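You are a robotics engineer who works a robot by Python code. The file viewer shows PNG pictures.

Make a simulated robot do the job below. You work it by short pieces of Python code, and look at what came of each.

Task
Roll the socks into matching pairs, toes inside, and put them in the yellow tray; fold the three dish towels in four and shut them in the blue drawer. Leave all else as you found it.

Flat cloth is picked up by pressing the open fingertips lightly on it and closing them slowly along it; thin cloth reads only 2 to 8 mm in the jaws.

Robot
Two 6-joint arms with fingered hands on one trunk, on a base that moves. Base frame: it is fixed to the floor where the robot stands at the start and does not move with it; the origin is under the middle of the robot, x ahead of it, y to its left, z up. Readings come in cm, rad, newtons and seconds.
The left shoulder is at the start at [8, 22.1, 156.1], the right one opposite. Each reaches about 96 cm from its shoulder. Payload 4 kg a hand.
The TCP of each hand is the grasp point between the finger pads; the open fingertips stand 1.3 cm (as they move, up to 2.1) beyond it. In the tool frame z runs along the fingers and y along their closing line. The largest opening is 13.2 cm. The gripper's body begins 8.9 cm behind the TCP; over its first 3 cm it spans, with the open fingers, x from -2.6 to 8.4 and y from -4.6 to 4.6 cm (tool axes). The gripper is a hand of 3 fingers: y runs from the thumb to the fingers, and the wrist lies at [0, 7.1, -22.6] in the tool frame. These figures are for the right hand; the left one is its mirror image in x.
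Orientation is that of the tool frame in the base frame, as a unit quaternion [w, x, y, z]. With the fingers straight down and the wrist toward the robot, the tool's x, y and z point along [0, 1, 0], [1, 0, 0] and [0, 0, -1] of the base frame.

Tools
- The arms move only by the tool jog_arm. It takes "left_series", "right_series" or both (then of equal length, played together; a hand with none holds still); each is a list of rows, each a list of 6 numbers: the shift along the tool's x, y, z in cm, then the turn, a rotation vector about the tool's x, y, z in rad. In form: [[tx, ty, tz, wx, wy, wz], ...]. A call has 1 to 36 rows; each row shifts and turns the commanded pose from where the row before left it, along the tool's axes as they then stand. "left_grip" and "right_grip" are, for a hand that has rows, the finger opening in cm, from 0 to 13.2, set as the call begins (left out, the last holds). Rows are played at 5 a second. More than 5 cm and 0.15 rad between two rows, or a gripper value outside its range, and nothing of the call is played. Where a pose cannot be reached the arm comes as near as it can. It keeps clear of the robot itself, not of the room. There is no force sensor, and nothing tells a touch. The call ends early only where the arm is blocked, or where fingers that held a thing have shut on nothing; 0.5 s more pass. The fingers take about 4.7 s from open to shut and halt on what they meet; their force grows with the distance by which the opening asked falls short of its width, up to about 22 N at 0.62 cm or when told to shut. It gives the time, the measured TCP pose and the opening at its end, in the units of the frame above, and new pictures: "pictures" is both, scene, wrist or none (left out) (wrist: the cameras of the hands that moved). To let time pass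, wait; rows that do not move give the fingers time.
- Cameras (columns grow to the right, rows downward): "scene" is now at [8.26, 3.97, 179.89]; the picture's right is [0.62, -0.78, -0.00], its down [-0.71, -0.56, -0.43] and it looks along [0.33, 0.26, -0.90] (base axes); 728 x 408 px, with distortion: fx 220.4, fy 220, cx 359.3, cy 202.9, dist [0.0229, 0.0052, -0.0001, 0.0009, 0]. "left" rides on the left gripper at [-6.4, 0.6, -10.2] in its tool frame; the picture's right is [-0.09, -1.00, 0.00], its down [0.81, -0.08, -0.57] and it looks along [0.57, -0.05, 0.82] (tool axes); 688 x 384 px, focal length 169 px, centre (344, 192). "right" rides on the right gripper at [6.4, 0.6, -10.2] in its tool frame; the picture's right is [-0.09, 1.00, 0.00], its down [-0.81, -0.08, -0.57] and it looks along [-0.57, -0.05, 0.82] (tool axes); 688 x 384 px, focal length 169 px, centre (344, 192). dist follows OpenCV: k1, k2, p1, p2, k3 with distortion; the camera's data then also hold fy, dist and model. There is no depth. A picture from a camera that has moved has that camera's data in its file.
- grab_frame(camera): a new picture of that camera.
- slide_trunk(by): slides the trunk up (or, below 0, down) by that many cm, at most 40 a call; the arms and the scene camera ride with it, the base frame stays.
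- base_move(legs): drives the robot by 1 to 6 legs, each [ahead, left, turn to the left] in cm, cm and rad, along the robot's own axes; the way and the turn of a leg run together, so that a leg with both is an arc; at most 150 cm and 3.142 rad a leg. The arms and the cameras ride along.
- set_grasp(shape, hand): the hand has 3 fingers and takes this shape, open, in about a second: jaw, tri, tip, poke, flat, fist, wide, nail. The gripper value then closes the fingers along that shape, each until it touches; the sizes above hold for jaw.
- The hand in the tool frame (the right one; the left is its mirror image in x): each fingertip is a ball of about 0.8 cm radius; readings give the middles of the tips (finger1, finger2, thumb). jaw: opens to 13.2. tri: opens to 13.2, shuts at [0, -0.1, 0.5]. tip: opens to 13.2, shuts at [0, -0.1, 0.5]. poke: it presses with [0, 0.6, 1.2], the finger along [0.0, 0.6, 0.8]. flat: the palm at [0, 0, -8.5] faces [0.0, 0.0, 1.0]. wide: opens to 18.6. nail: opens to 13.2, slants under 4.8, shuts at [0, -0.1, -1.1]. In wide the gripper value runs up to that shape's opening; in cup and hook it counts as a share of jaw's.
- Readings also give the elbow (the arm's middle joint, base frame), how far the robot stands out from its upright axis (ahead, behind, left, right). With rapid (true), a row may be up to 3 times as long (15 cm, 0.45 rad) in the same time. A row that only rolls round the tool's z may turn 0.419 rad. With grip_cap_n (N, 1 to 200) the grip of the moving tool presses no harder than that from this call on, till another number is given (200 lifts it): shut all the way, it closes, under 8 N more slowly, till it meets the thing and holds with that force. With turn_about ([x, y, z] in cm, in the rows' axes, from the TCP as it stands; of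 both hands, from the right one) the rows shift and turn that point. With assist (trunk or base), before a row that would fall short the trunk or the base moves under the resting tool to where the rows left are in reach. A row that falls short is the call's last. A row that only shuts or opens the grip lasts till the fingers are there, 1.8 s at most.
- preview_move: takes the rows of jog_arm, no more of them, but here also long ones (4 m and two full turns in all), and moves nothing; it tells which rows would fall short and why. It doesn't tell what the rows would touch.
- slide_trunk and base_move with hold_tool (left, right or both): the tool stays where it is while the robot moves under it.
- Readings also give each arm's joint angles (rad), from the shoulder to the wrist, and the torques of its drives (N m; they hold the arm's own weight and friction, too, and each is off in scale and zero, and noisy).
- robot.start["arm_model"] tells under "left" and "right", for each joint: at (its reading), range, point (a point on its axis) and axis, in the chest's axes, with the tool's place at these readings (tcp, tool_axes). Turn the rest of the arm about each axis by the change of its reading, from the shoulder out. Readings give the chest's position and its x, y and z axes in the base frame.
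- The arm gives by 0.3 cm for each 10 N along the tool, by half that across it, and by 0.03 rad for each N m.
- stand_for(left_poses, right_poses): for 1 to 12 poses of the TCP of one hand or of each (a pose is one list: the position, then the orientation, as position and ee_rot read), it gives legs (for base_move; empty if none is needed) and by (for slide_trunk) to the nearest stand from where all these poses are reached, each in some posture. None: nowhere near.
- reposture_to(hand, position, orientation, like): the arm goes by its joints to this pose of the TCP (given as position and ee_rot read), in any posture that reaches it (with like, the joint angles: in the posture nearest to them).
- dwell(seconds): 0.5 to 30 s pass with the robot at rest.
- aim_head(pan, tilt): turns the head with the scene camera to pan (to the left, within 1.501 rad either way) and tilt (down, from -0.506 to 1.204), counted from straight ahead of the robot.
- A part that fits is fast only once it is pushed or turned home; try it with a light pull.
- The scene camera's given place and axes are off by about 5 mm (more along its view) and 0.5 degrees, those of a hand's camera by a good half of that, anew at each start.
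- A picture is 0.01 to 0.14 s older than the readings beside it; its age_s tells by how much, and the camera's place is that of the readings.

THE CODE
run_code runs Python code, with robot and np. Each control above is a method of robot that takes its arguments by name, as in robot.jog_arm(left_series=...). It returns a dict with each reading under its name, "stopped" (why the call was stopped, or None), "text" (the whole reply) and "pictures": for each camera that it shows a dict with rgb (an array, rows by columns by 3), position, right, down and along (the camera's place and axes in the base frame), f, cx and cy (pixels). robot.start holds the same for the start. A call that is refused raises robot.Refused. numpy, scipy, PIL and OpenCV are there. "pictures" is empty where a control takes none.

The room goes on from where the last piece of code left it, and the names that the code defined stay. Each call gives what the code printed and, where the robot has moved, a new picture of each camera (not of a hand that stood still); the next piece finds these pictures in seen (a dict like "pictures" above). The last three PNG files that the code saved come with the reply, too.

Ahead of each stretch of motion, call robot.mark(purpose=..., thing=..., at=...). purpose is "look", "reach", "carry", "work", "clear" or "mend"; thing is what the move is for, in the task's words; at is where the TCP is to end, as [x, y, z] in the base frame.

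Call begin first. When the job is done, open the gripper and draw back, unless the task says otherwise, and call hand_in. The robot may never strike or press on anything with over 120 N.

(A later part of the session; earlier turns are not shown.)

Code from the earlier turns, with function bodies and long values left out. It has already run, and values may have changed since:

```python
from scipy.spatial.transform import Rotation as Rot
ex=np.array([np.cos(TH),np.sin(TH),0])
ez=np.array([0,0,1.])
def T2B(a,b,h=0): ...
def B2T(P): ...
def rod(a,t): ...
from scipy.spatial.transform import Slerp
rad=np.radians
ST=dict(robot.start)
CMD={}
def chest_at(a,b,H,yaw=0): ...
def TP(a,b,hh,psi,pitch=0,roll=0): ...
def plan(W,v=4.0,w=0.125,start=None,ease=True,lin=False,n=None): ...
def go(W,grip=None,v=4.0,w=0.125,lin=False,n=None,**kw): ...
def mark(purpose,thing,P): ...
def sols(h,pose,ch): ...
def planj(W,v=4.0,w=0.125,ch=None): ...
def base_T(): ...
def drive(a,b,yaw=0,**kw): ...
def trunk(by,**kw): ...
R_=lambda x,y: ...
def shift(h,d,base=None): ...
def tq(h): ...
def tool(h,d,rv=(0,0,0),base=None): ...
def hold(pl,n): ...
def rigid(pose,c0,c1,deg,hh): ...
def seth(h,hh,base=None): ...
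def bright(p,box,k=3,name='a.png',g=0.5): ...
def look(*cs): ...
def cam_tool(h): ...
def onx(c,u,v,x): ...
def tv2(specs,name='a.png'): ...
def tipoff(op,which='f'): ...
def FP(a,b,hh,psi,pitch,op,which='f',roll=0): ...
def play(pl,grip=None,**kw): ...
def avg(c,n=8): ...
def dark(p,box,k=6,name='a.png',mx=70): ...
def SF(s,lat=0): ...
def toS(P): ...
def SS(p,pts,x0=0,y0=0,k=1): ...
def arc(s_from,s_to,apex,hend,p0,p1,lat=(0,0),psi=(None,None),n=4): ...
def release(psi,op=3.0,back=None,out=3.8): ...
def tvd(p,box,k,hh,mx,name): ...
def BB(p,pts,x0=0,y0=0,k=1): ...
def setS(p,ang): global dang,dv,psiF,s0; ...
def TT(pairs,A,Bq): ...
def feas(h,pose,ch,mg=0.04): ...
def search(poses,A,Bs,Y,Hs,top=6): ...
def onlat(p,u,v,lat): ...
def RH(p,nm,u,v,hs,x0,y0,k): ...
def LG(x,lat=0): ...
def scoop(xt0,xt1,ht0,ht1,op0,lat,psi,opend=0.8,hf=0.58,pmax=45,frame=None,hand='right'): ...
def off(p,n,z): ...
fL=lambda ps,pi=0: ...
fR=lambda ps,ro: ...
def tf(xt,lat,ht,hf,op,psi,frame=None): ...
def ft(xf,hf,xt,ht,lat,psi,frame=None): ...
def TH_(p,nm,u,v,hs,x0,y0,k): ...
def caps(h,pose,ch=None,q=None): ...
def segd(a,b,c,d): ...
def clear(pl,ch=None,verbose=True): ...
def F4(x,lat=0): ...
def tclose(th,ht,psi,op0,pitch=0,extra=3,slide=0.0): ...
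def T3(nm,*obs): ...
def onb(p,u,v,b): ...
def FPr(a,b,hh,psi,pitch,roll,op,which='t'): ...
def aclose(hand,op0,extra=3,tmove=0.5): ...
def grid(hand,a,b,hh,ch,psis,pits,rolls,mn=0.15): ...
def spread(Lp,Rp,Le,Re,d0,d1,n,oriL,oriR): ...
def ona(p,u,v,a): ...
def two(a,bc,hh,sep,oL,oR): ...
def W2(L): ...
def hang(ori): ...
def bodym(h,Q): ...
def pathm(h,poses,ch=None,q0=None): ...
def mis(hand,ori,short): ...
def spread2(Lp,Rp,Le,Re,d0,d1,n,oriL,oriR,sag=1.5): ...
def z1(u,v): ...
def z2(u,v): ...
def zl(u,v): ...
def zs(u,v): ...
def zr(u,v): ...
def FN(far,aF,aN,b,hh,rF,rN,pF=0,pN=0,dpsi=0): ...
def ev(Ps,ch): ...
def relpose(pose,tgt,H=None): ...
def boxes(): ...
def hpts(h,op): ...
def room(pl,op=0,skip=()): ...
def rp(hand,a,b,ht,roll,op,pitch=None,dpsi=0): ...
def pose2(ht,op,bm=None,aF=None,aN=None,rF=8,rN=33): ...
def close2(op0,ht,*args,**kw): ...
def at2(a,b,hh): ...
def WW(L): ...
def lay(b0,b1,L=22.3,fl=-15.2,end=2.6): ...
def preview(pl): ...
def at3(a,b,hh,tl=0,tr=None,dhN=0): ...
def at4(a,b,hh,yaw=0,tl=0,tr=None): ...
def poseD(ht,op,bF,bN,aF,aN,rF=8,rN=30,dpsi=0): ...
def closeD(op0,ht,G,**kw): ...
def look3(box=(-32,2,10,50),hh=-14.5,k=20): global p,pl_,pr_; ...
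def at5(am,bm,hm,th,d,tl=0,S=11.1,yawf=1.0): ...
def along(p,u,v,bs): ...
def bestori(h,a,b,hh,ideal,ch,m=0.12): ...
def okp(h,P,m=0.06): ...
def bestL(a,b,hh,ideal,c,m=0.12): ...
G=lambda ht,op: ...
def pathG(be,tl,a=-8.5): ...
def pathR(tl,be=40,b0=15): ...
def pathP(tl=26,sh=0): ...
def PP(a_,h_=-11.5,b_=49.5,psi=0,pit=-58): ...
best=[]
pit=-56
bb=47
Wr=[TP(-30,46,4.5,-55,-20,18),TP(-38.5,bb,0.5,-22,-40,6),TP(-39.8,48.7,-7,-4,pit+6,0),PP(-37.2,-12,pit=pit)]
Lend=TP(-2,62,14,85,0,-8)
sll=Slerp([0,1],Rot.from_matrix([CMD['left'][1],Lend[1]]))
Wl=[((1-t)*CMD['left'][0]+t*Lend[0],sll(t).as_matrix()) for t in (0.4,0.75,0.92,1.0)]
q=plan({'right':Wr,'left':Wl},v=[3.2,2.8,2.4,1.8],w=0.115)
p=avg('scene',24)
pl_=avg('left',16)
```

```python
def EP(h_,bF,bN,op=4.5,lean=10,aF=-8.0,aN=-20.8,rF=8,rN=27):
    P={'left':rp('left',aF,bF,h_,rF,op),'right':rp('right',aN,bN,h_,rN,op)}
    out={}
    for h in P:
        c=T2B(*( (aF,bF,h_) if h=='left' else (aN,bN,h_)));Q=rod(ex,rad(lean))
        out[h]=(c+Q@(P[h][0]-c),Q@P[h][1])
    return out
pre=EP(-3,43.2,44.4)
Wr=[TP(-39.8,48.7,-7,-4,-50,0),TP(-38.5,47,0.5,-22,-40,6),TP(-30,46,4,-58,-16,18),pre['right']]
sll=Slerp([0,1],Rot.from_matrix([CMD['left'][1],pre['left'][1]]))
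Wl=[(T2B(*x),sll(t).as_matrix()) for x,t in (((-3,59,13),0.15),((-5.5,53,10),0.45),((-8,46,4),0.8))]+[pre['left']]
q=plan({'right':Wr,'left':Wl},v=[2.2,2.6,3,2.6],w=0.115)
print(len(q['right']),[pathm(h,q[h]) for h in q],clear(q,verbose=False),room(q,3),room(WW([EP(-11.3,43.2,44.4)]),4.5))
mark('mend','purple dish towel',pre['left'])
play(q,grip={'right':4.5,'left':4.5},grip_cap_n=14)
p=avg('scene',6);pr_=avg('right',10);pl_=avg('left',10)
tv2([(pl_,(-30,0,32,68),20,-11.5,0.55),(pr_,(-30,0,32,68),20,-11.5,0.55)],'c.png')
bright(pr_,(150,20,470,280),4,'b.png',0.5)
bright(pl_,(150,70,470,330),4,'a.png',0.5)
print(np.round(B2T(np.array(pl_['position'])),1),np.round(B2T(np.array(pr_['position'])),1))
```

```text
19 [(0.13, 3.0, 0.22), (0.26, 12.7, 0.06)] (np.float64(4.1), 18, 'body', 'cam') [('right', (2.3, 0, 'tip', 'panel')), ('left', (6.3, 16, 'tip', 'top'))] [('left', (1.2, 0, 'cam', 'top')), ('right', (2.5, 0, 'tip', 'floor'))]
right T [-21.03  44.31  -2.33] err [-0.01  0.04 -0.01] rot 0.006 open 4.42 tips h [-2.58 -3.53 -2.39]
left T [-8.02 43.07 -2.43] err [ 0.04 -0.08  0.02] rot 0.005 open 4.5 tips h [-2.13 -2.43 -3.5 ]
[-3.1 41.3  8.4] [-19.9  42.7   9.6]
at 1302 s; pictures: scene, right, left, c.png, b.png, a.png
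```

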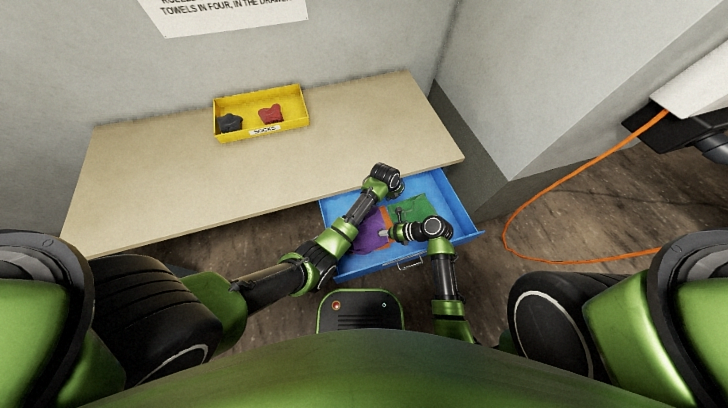

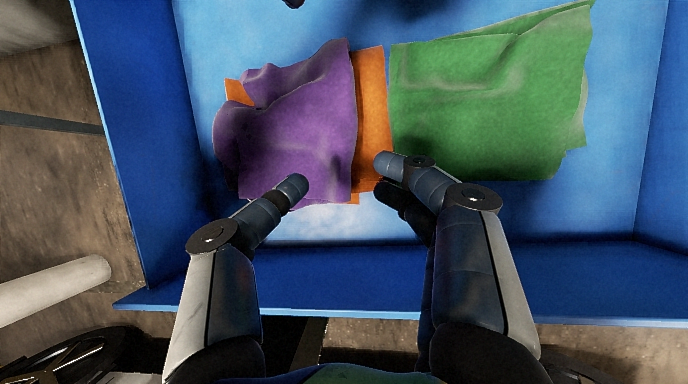

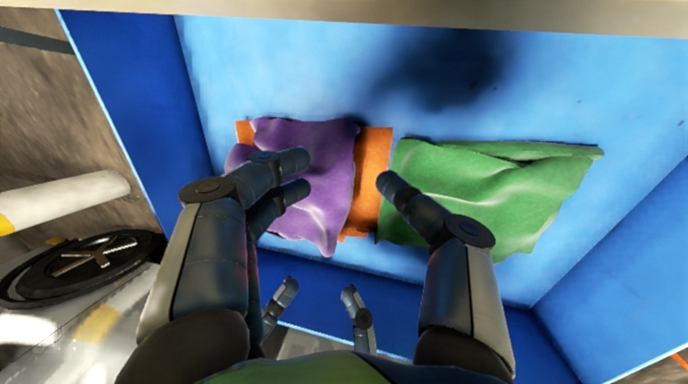

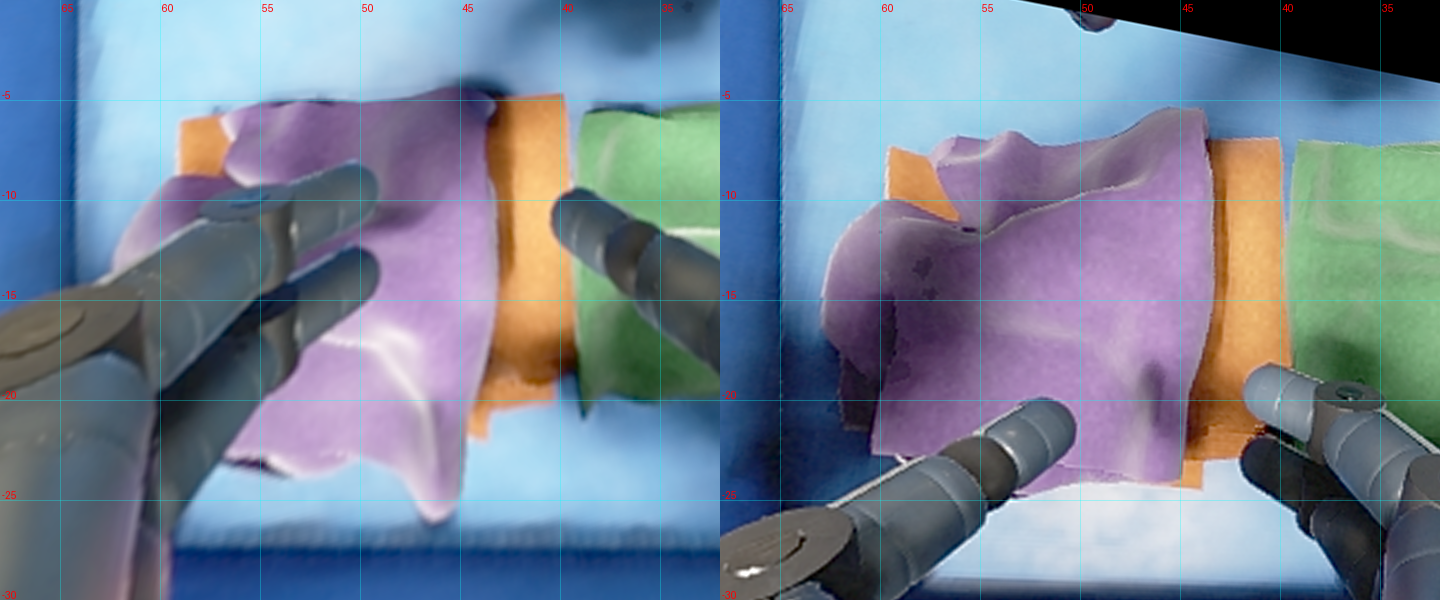

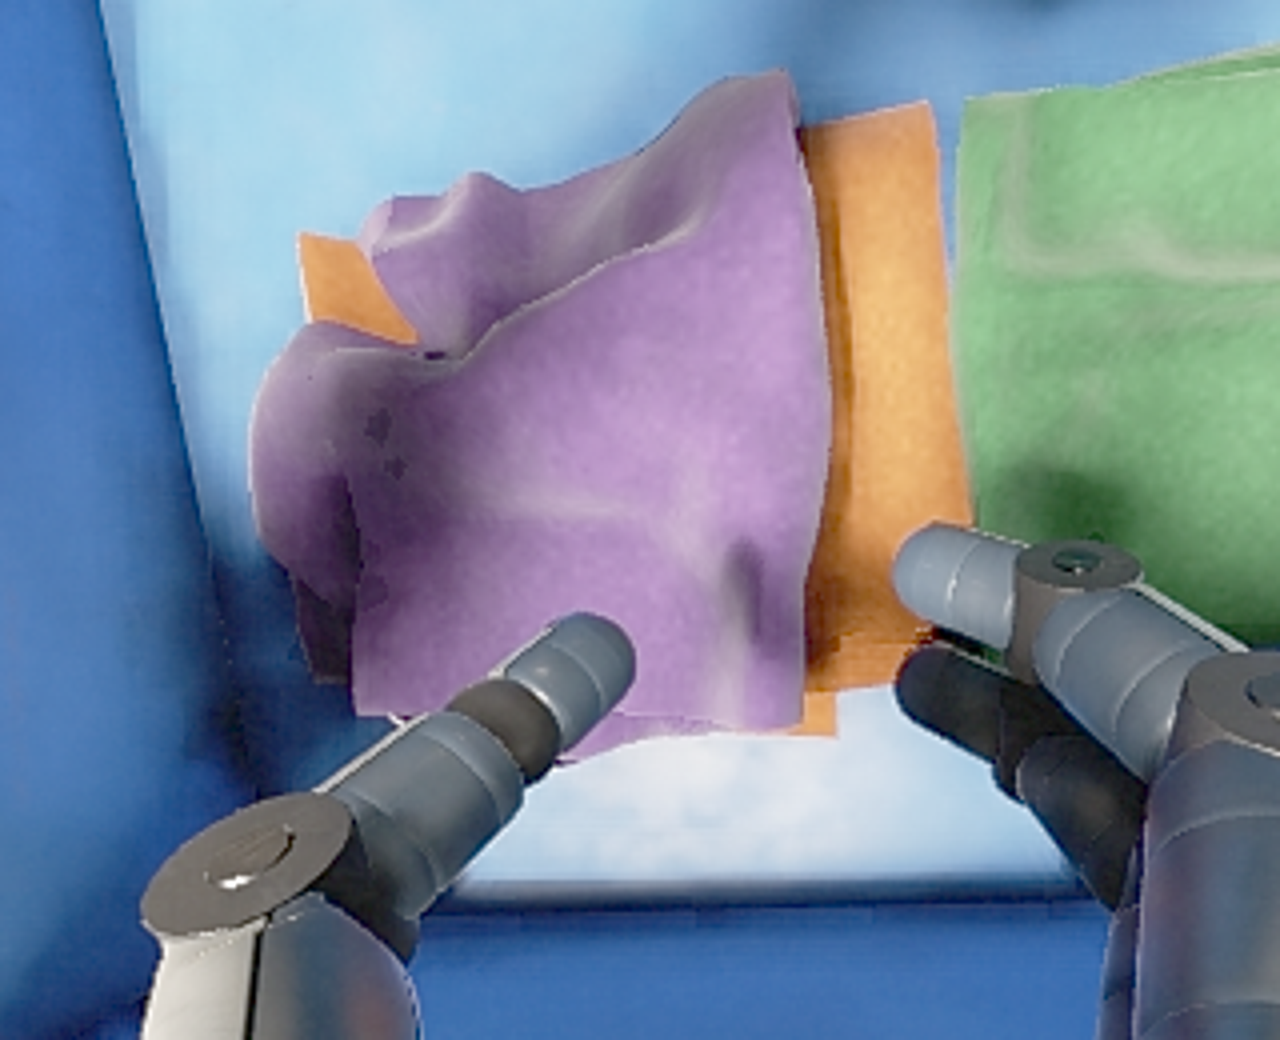

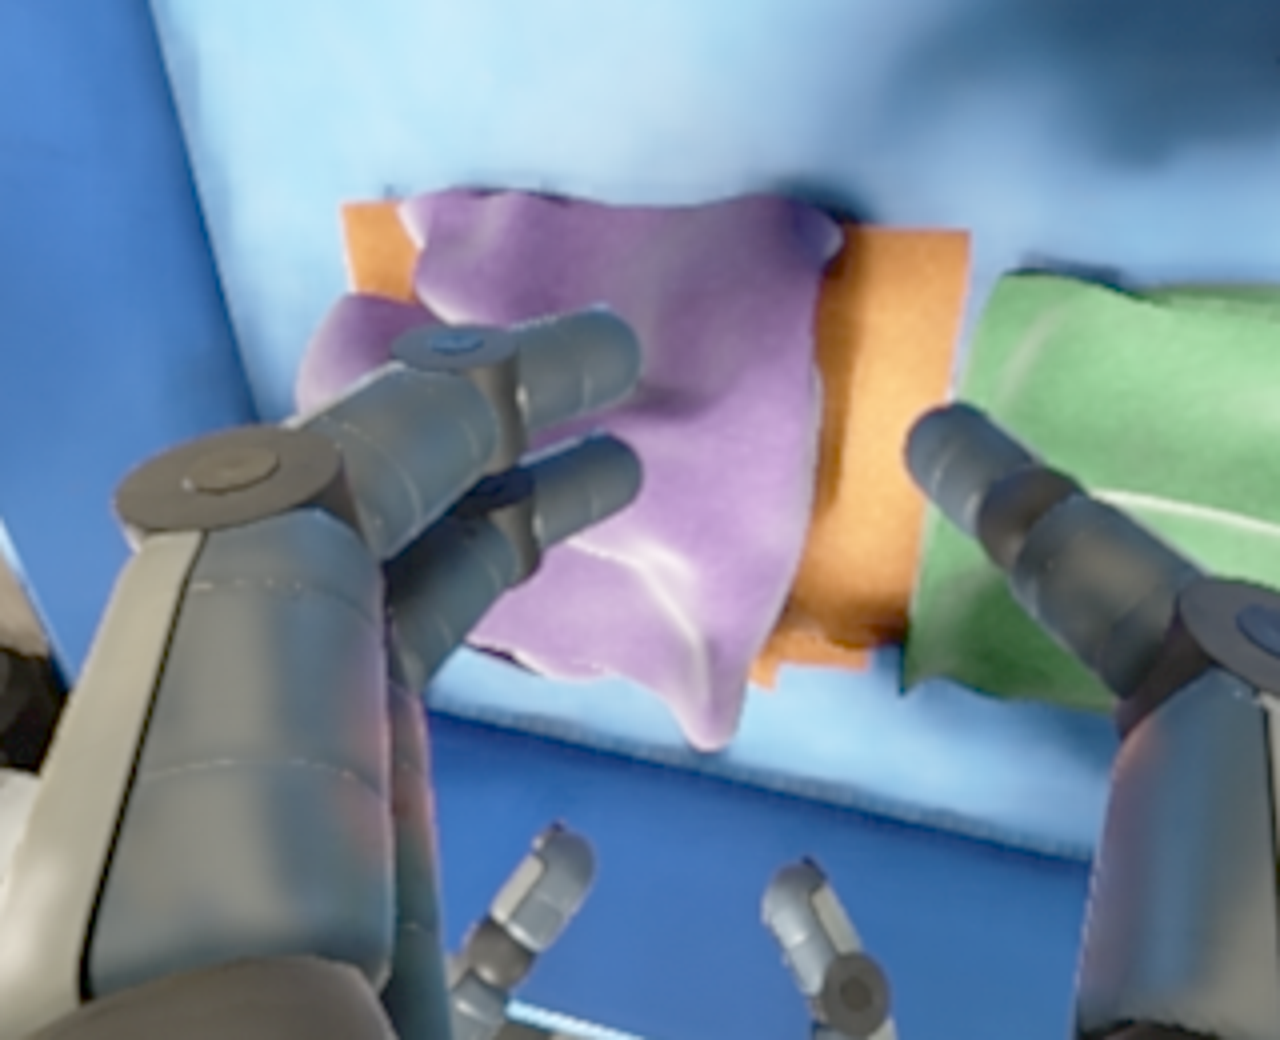

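```python
kw=dict(aF=-7.7,aN=-21.0)
A=[EP(-8,43.0,45.3,**kw),EP(-11.9,43.0,45.3,**kw)]
q=plan(WW(A),v=[1.6,0.8]);print(room(q,4.5),clear(q,verbose=False))
mark('mend','purple dish towel',A[-1]['left'])
play(q)
S=[]
for k in range(1,10):
    op=max(0,4.5-0.56*k);t=1-op/4.5
    S.append(EP(-11.9-0.2*t,43.0+1.6*t,45.3+1.1*t,op=op,**kw))
S+=[S[-1]]*2
play(WW(S),grip={'left':0,'right':0},grip_cap_n=14)
print(ST['left_fingertips'],ST['right_fingertips'])
go({h:[shift(h,[0,0.8,3])] for h in CMD},v=0.7)
p=avg('scene',6);pr_=avg('right',8);pl_=avg('left',8)
bright(pr_,(150,0,470,280),3,'b.png',0.5)
bright(pl_,(170,70,490,350),3,'a.png',0.5)
```

```text
[('left', (0.8, 8, 'cam', 'top')), ('right', (1.9, 9, 'tip', 'floor'))] (np.float64(4.3), 0, 'body', 'cam')
left T [ -7.68  42.87 -11.32] err [ 0.08 -0.08  0.03] rot 0.005 open 4.5 tips h [-11.02 -11.32 -12.39]
right T [-21.21  45.29 -11.21] err [0.02 0.12 0.01] rot 0.006 open 4.42 tips h [-11.46 -12.41 -11.27]
left T [ -7.75  44.45 -11.46] err [ 0.   -0.09  0.09] rot 0.004 open 0.0 tips h [-11.87 -12.09 -12.09]
right T [-21.2   46.32 -11.43] err [ 0.03  0.05 -0.01] rot 0.006 open 0.0 tips h [-11.53 -12.57 -11.77]
[[-1.23, 0.48, 0.7], [1.25, 0.68, 0.62], [0.0, -0.55, 0.53]] [[1.23, 0.42, 0.7], [-1.19, 0.74, 0.61], [-0.05, -1.1, 0.46]]
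left T [-7.68 45.29 -8.48] err [ 0.08 -0.06  0.07] rot 0.005 open 0.0 tips h [-8.89 -9.12 -9.11]
right T [-21.24  47.15  -8.4 ] err [-0.01  0.09  0.02] rot 0.005 open 0.0 tips h [-8.5  -9.54 -8.74]
at 1309 s; pictures: scene, right, left, b.png, a.png
```

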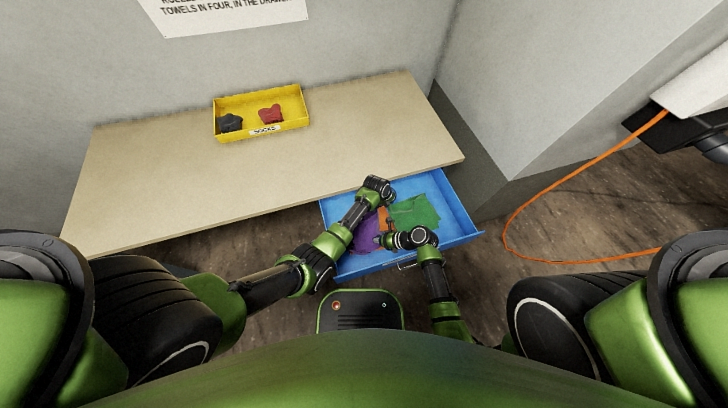

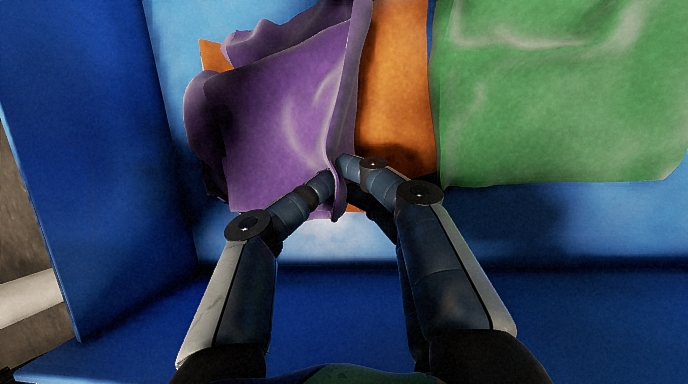

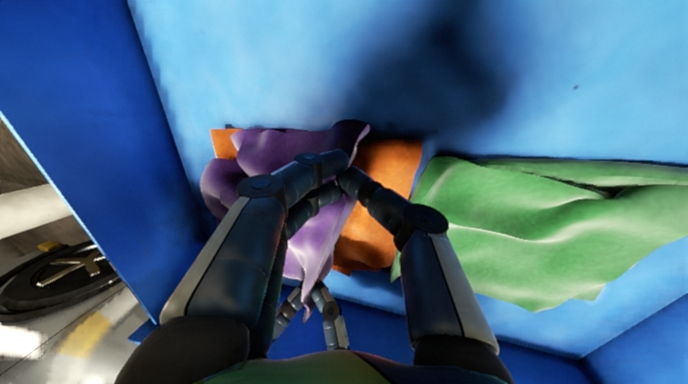

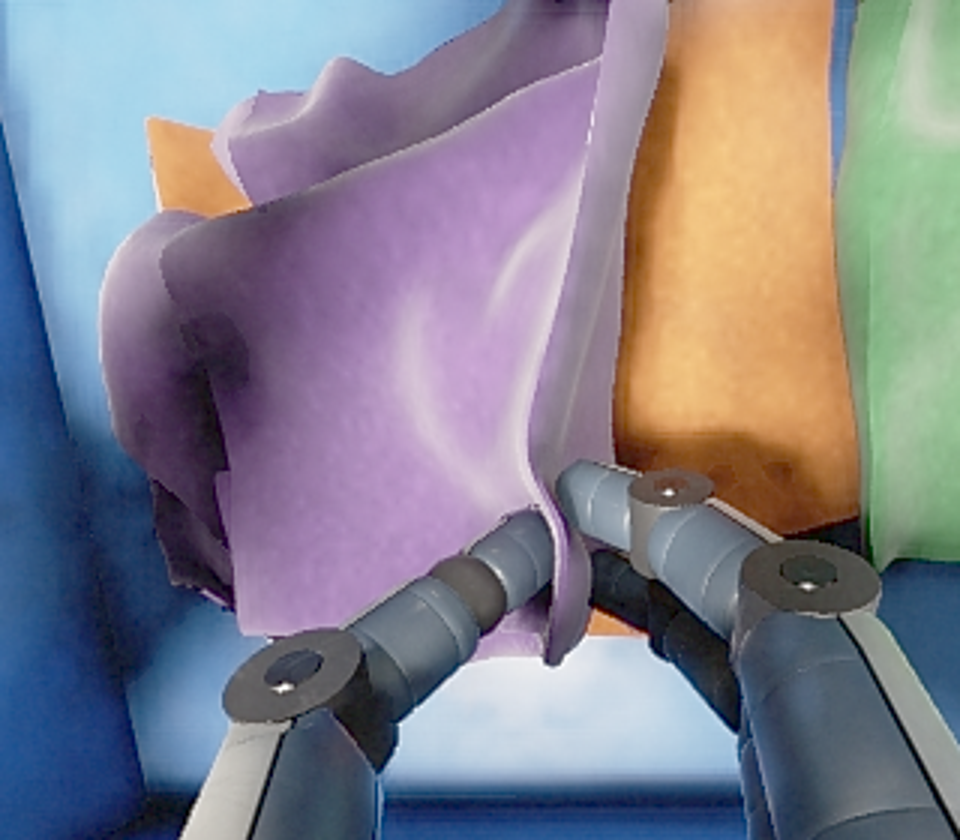

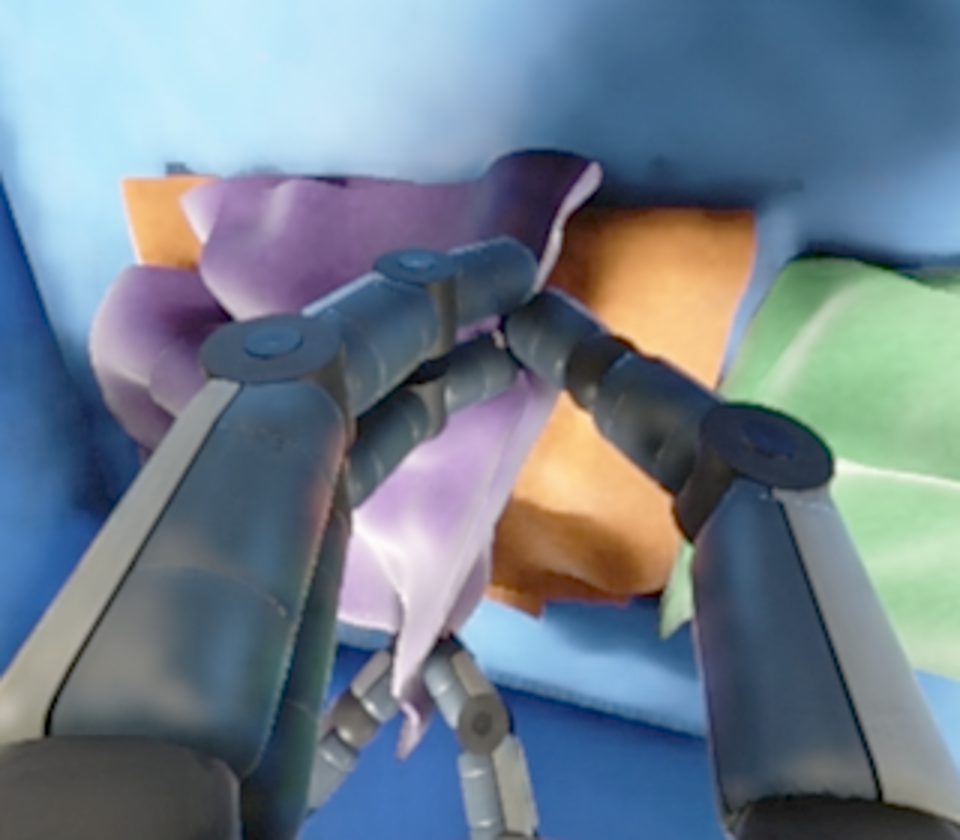

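```python
ORI={h:rod(ex,rad(-10))@CMD[h][1] for h in CMD}
def at6(bm_,hm,tl=0,s=13.9,db=0.0,dh=0.0,am=-14.6):
    out={}
    for h,sg in (('left',1),('right',-1)):
        X=np.array([am+sg*s/2,bm_+sg*db/2,hm+sg*dh/2]);yaw=np.arctan2(db,s)*0.6
        out[h]=(T2B(*X),rod(ez,yaw)@rod(ex,rad(tl))@ORI[h])
    return out
up=[at6(49.5,-3,8,13.7,-1.4,0.2),at6(55,4,3,13.9,-0.6,0.5),at6(58.5,10,0,14.1,0,0.6)]
q=plan(WW(up),v=[1.5,1.8,1.8],w=0.09);print([pathm(h,q[h]) for h in q],room(q,0))
play(q)
p=avg('scene',12);pl_=avg('left',8);pr_=avg('right',8)
bright(pr_,(220,0,460,280),3,'b.png',0.55)
bright(pl_,(220,80,460,330),3,'a.png',0.55)
bright(p,(300,170,420,280),8,'c.png',0.7)
```

```text
[(0.41, 8.0, 0.07), (0.24, 4.1, 0.07)] [('left', (2.3, 0, 'cam', 'top')), ('right', (4.6, 0, 'body', 'panel'))]
left T [-7.48 58.45 10.36] err [ 0.06 -0.05  0.06] rot 0.005 open 0.0 tips h [9.85 9.59 9.82]
right T [-21.71  58.56   9.73] err [-0.05  0.06  0.03] rot 0.003 open 0.0 tips h [9.66 8.72 9.2 ]
at 1314 s; pictures: scene, right, left, b.png, a.png, c.png
```

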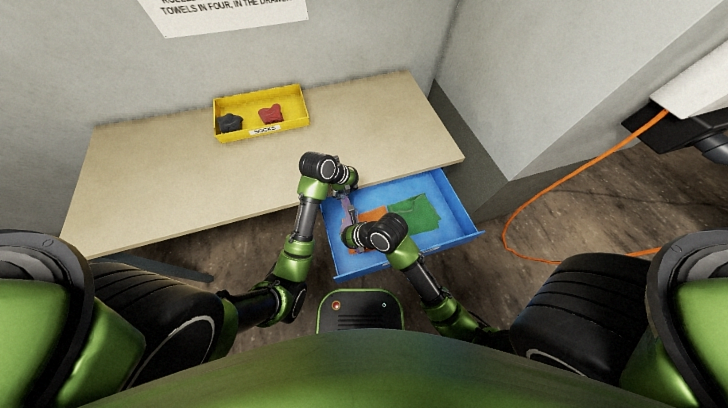

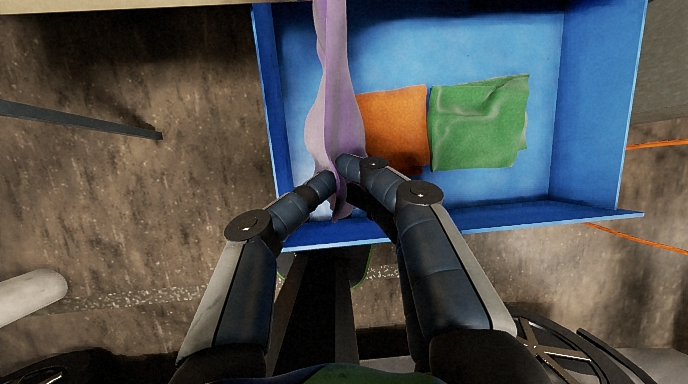

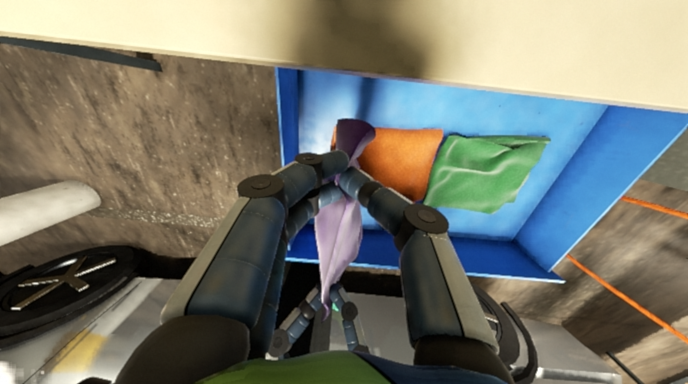

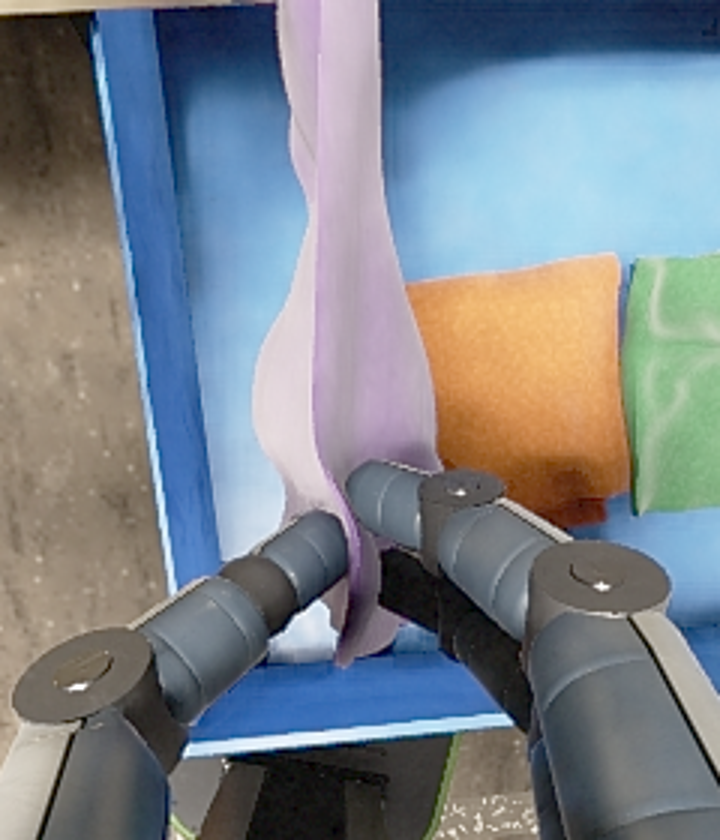

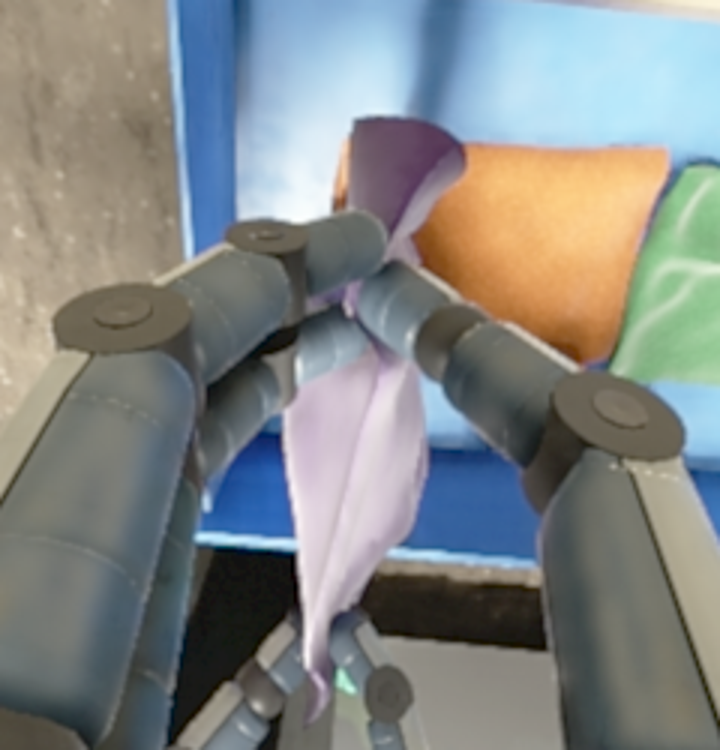

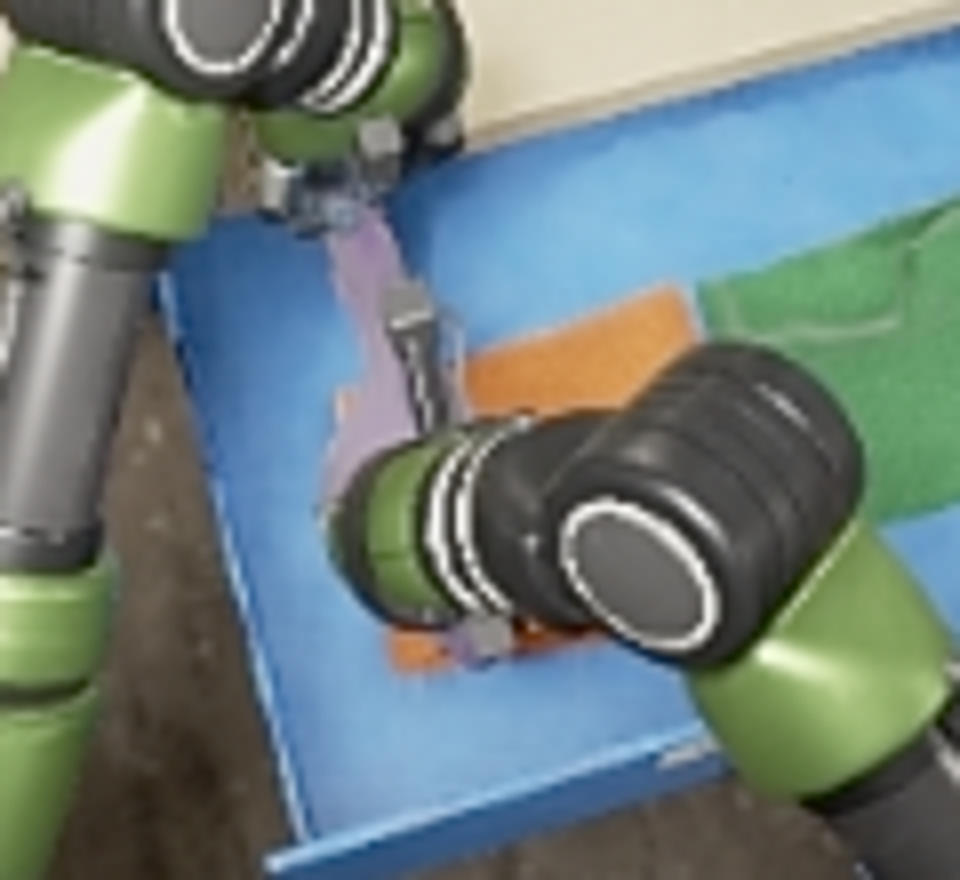

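```python
K=[(60.3,7.2,0),(58.3,4.4,2),(53,2.4,7),(49.8,-0.2,11),(45.8,-4.2,18),(41.8,-8.3,24),(39.3,-10.6,26)]
dn=[at6(b_,h_,t_,14.0,-min(1.6,t_/14),0.6*(1-t_/26),am=-14.5-0.35*min(1,t_/11)) for b_,h_,t_ in K]
q=plan(WW(dn),v=[1.6,1.5,1.6,1.6,1.6,1.6,1.2],w=0.08);print([pathm(h,q[h]) for h in q],room(q,0))
mark('carry','purple dish towel',dn[-1]['left'])
play(q)
p=avg('scene',8);pl_=avg('left',8);pr_=avg('right',8)
bright(pr_,(180,0,400,260),4,'b.png',0.42)
bright(pl_,(200,100,420,330),4,'a.png',0.45)
tv2([(pl_,(-32,2,30,66),16,-12.5,0.55),(pr_,(-32,2,30,66),16,-12.5,0.55),(p,(-32,2,30,66),16,-12.5,0.55)],'c.png')
```

```text
[(-9, -9, 9), (0.27, 1.5, 0.08)] [('left', (1.3, 21, 'cam', 'top')), ('right', (1.3, 21, 'body', 'panel'))]
left hand would fall short: row 21, 22 (row 21: the arm is stretched; short by 0.9 cm and 0.017 rad; no clear posture reaches the last pose from here; it does with the base -7.1 cm ahead and -7.1 to the left and the trunk moved by -30.0; with assist the robot looks for a place from which the rows are in reach)
left fingertips at the last pose, as now bent (base frame): [[49.6, 27.9, 71.7], [47.3, 28.6, 71.6], [48.2, 27.2, 71.3]]
right fingertips at the last pose, as now bent (base frame): [[35.7, 30.2, 71.6], [33.6, 30.8, 70.6], [34.9, 32.0, 71.9]]
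left out of reach at 20
right n 22 margins [1.12 0.74 0.27 1.74 0.38 1.15] maxstep 0.08 end [ 0.35 -0.22  1.53  1.12 -1.63  0.77] min|q6| 1.23
Traceback (most recent call last):
  File "code472", line 5, in <module>
    play(q)
    ~~~~^^^
  File "code31", line 12, in play
    raise RuntimeError('preview says short')
RuntimeError: preview says short
at 1314 s; pictures: scene
```

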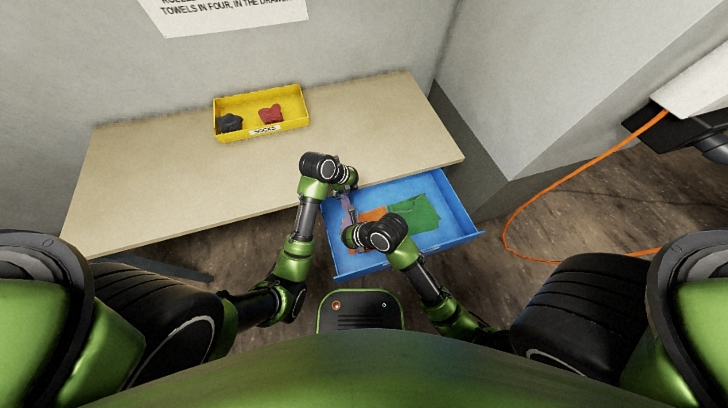

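```python
K=[(61.3,7.2,0),(59.5,4.4,2),(54.4,2.4,6),(51.3,-0.2,10),(47.3,-4.2,15),(43.4,-8.3,19),(41.0,-10.7,20)]
dn=[at6(b_,h_,t_,14.0,-min(1.2,t_/14),0.6*(1-t_/20),am=-14.5-0.35*min(1,t_/10)) for b_,h_,t_ in K]
q=plan(WW(dn),v=[1.6,1.5,1.6,1.6,1.6,1.6,1.2],w=0.08);print([pathm(h,q[h]) for h in q],room(q,0))
mark('carry','purple dish towel',dn[-1]['left'])
play(q)
p=avg('scene',8);pl_=avg('left',8);pr_=avg('right',8)
bright(pr_,(180,0,400,260),4,'b.png',0.42)
bright(pl_,(200,100,420,330),4,'a.png',0.45)
tv2([(pl_,(-32,2,30,66),16,-12.5,0.55),(pr_,(-32,2,30,66),16,-12.5,0.55),(p,(-32,2,30,66),16,-12.5,0.55)],'c.png')
```

```text
[(0.42, 5.7, 0.13), (0.27, 1.8, 0.08)] [('left', (1.1, 20, 'cam', 'top')), ('right', (1.6, 21, 'body', 'panel'))]
left T [ -7.8   40.29 -10.58] err [ 0.04 -0.11  0.12] rot 0.001 open 0.0 tips h [-10.89 -11.06 -11.27]
right T [-21.86  41.64 -10.73] err [-0.    0.04 -0.03] rot 0.003 open 0.0 tips h [-10.89 -11.96 -10.87]
at 1319 s; pictures: scene, right, left, b.png, a.png, c.png
```

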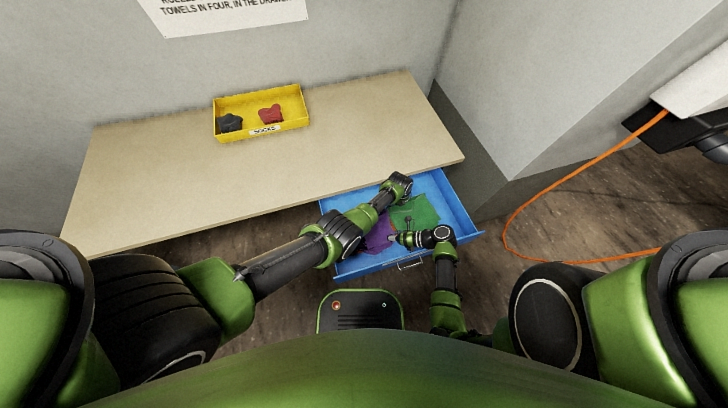

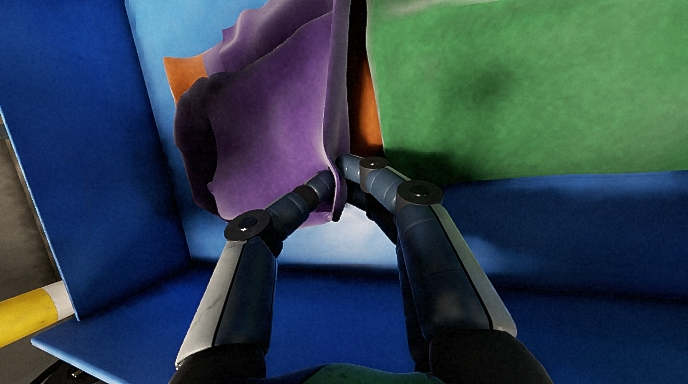

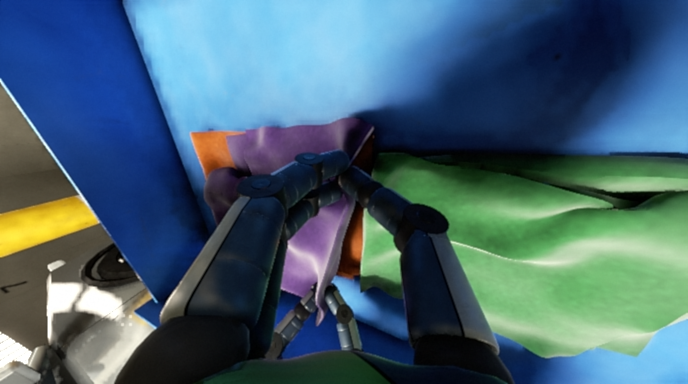

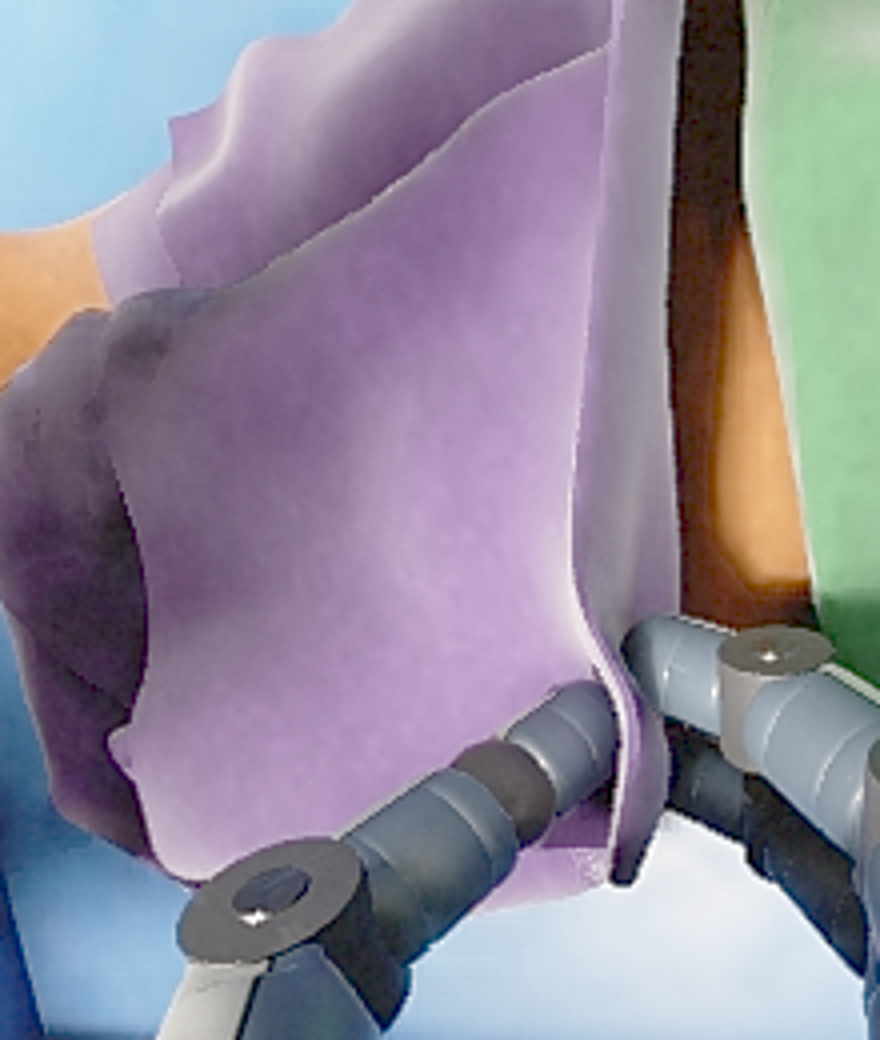

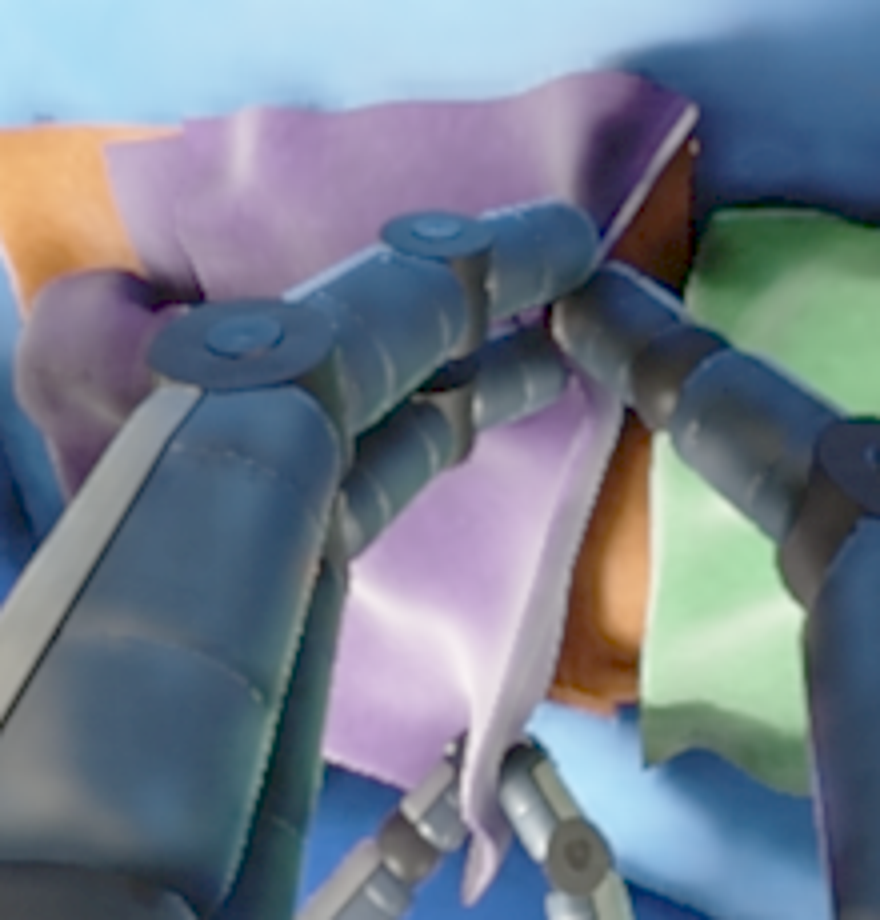

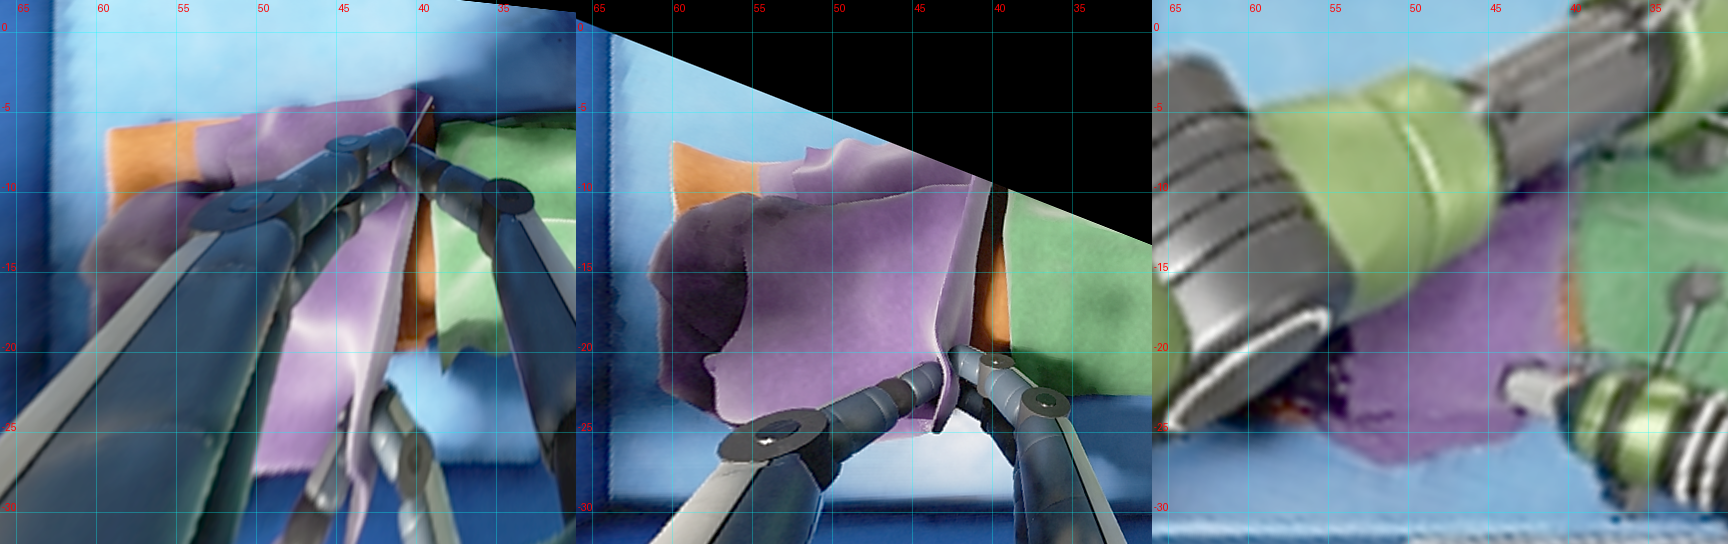

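```python
up=[at6(47,-4,12,14,-0.8,0.2,-14.8),at6(54,5,4,14,0,0.6,-14.5),at6(57,14,0,14,0,0.6,-13),at6(58,22.5,0,14,0,0.6,-6)]
q=plan(WW(up),v=[1.6,2,2.4,2.4],w=0.09);print([pathm(h,q[h]) for h in q],room(q,0),clear(q,verbose=False))
ch=chest_at(-43,88,138.1,-0.28)
K=[(64,22.5,0),(64.5,20,0),(68,17,-5),(73.5,13,-12),(79,8,-20),(84.5,3.6,-25),(87.5,2.0,-26)]
LT=[at6(b_,h_,t_,14,0,0.4,am=21) for b_,h_,t_ in K]
print([ev([x],ch) for x in LT])
for H in (138,146,152):
    print(H,[ev([pose2(h_,0,b_,29,12,8,24)],chest_at(-43,88,H,-0.28)) for b_,h_ in ((69,0.5),(85,25),(98,35),(80,18),(62,1))])
```

```text
[(0.14, 9.4, 0.16), (0.17, 1.8, 0.08)] [('left', (1.2, 0, 'cam', 'top')), ('right', (2.0, 0, 'body', 'panel'))] (np.float64(3.6), 21, 'fore', 'cam')
[(0.13277589723210892, np.float64(5.1)), (0.1870698394012007, np.float64(5.1)), (0.2677374969130417, np.float64(4.9)), (0.391671719637968, np.float64(3.5)), (0.5384226622433528, np.float64(1.8)), (0.644985770480945, np.float64(0.4)), (0.6147117671529372, np.float64(-0.2))]
138 [(np.float64(0.0686910887512126), np.float64(7.4)), (0.17982194913605465, np.float64(1.6)), (-0.10444109021507142, -9), (0.31179638040293245, np.float64(3.2)), (-9, -9)]
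146 [(-9, -9), (0.32106492054683966, np.float64(1.7)), (0.0019320665316722163, np.float64(-2.4)), (0.497198677345275, np.float64(3.0)), (-9, -9)]
152 [(-9, -9), (0.4393977094445687, np.float64(1.4)), (0.0966851380257161, np.float64(-2.6)), (np.float64(0.6236074933065419), np.float64(3.6)), (-9, -9)]
at 1319 s; pictures: none, as the robot has not moved
```

```python
K=[(64,22.5,0),(64.5,20,0),(68,17,-3),(73.5,13,-6),(79,8,-9),(84.5,3.6,-12),(87,2.0,-12)]
LT=[at6(b_,h_,t_,14,0,0.4,am=18) for b_,h_,t_ in K]
PS=[LT[0],LT[-1]]+[pose2(h_,0,b_,26,9.5,8,22) for b_,h_ in ((69,0.5),(84,26),(92,33),(78,16),(64,1))]
res=[]
for a in (-40,-43):
    for b in (76,80,84,88):
        for yw in (-0.15,-0.28,-0.42):
            for H in (138.1,143):
                m,c=ev(PS,chest_at(a,b,H,yw))
                if m>0: res.append((round(float(m),2),float(c),a,b,yw,H))
print(sorted(res,key=lambda r:-min(r[0]*10,r[1]))[:10])
```

```text
[]
at 1319 s; pictures: none, as the robot has not moved
```

```python
for st in [(-40,80,143,-0.28),(-43,84,138.1,-0.28),(-43,88,143,-0.42),(-46,84,143,-0.28)]:
    ch=chest_at(*st)
    print(st,[(round(float(feas('left',P['left'],ch)),2),round(float(feas('right',P['right'],ch)),2)) for P in PS])
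```

```text
(-40, 80, 143, -0.28) [(0.42, 0.27), (0.54, 0.79), (0.59, 0.69), (0.09, 0.31), (-0.12, 0.25), (0.36, 0.49), (0.47, 0.67)]
(-43, 84, 138.1, -0.28) [(0.43, 0.14), (0.53, 0.81), (0.5, 0.59), (0.08, 0.18), (-0.11, 0.14), (0.34, 0.34), (0.33, 0.51)]
(-43, 88, 143, -0.42) [(0.52, 0.23), (0.64, 0.78), (0.38, 0.67), (0.16, 0.27), (-0.05, 0.22), (0.44, 0.43), (0.16, 0.6)]
(-46, 84, 143, -0.28) [(0.57, 0.27), (0.57, 0.71), (-0.14, 0.73), (0.21, 0.32), (0.01, 0.27), (0.48, 0.47), (-9.0, 0.65)]
at 1319 s; pictures: none, as the robot has not moved
```

```python
mark('mend','purple dish towel',LT[-1]['left'])
play(q)
drive(-42,83,-0.33)
q=plan(WW([at6(68,22.7,0,14,0,0.4,am=14)]+LT[1:]),v=[2.6,2,1.7,1.8,1.8,1.8,1.3],w=0.08)
print([pathm(h,q[h]) for h in q],room(q,0),clear(q,verbose=False))
play(q)
p=avg('scene',8);pl_=avg('left',6);pr_=avg('right',6)
tv2([(pl_,(2,34,58,94),16,0.5,0.7),(pr_,(2,34,58,94),16,0.5,0.7),(p,(2,34,58,94),16,0.5,0.7)],'c.png')
```

```text
left T [ 1.02 58.02 22.89] err [0.03 0.01 0.09] rot 0.003 open 0.0 tips h [22.38 22.12 22.35]
right T [-13.06  58.1   22.26] err [-0.05  0.1   0.06] rot 0.003 open 0.0 tips h [22.21 21.24 21.73]
base [-41.78  82.1   -0.33]
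[(0.16, 15.8, 0.1), (0.15, 9.7, 0.06)] [('left', (1.0, 23, 'tip', 'top')), ('right', (0.6, 23, 'tip', 'top'))] (np.float64(-2.0), 23, 'fore', 'wrist')
left T [25.03 86.97  2.14] err [ 0.02 -0.04 -0.06] rot 0.003 open 0.0 tips h [1.54 1.24 1.72]
right T [11.04 87.13  1.87] err [0.06 0.12 0.07] rot 0.004 open 0.0 tips h [1.89 0.96 1.14]
at 1333 s; pictures: scene, right, left, c.png
```

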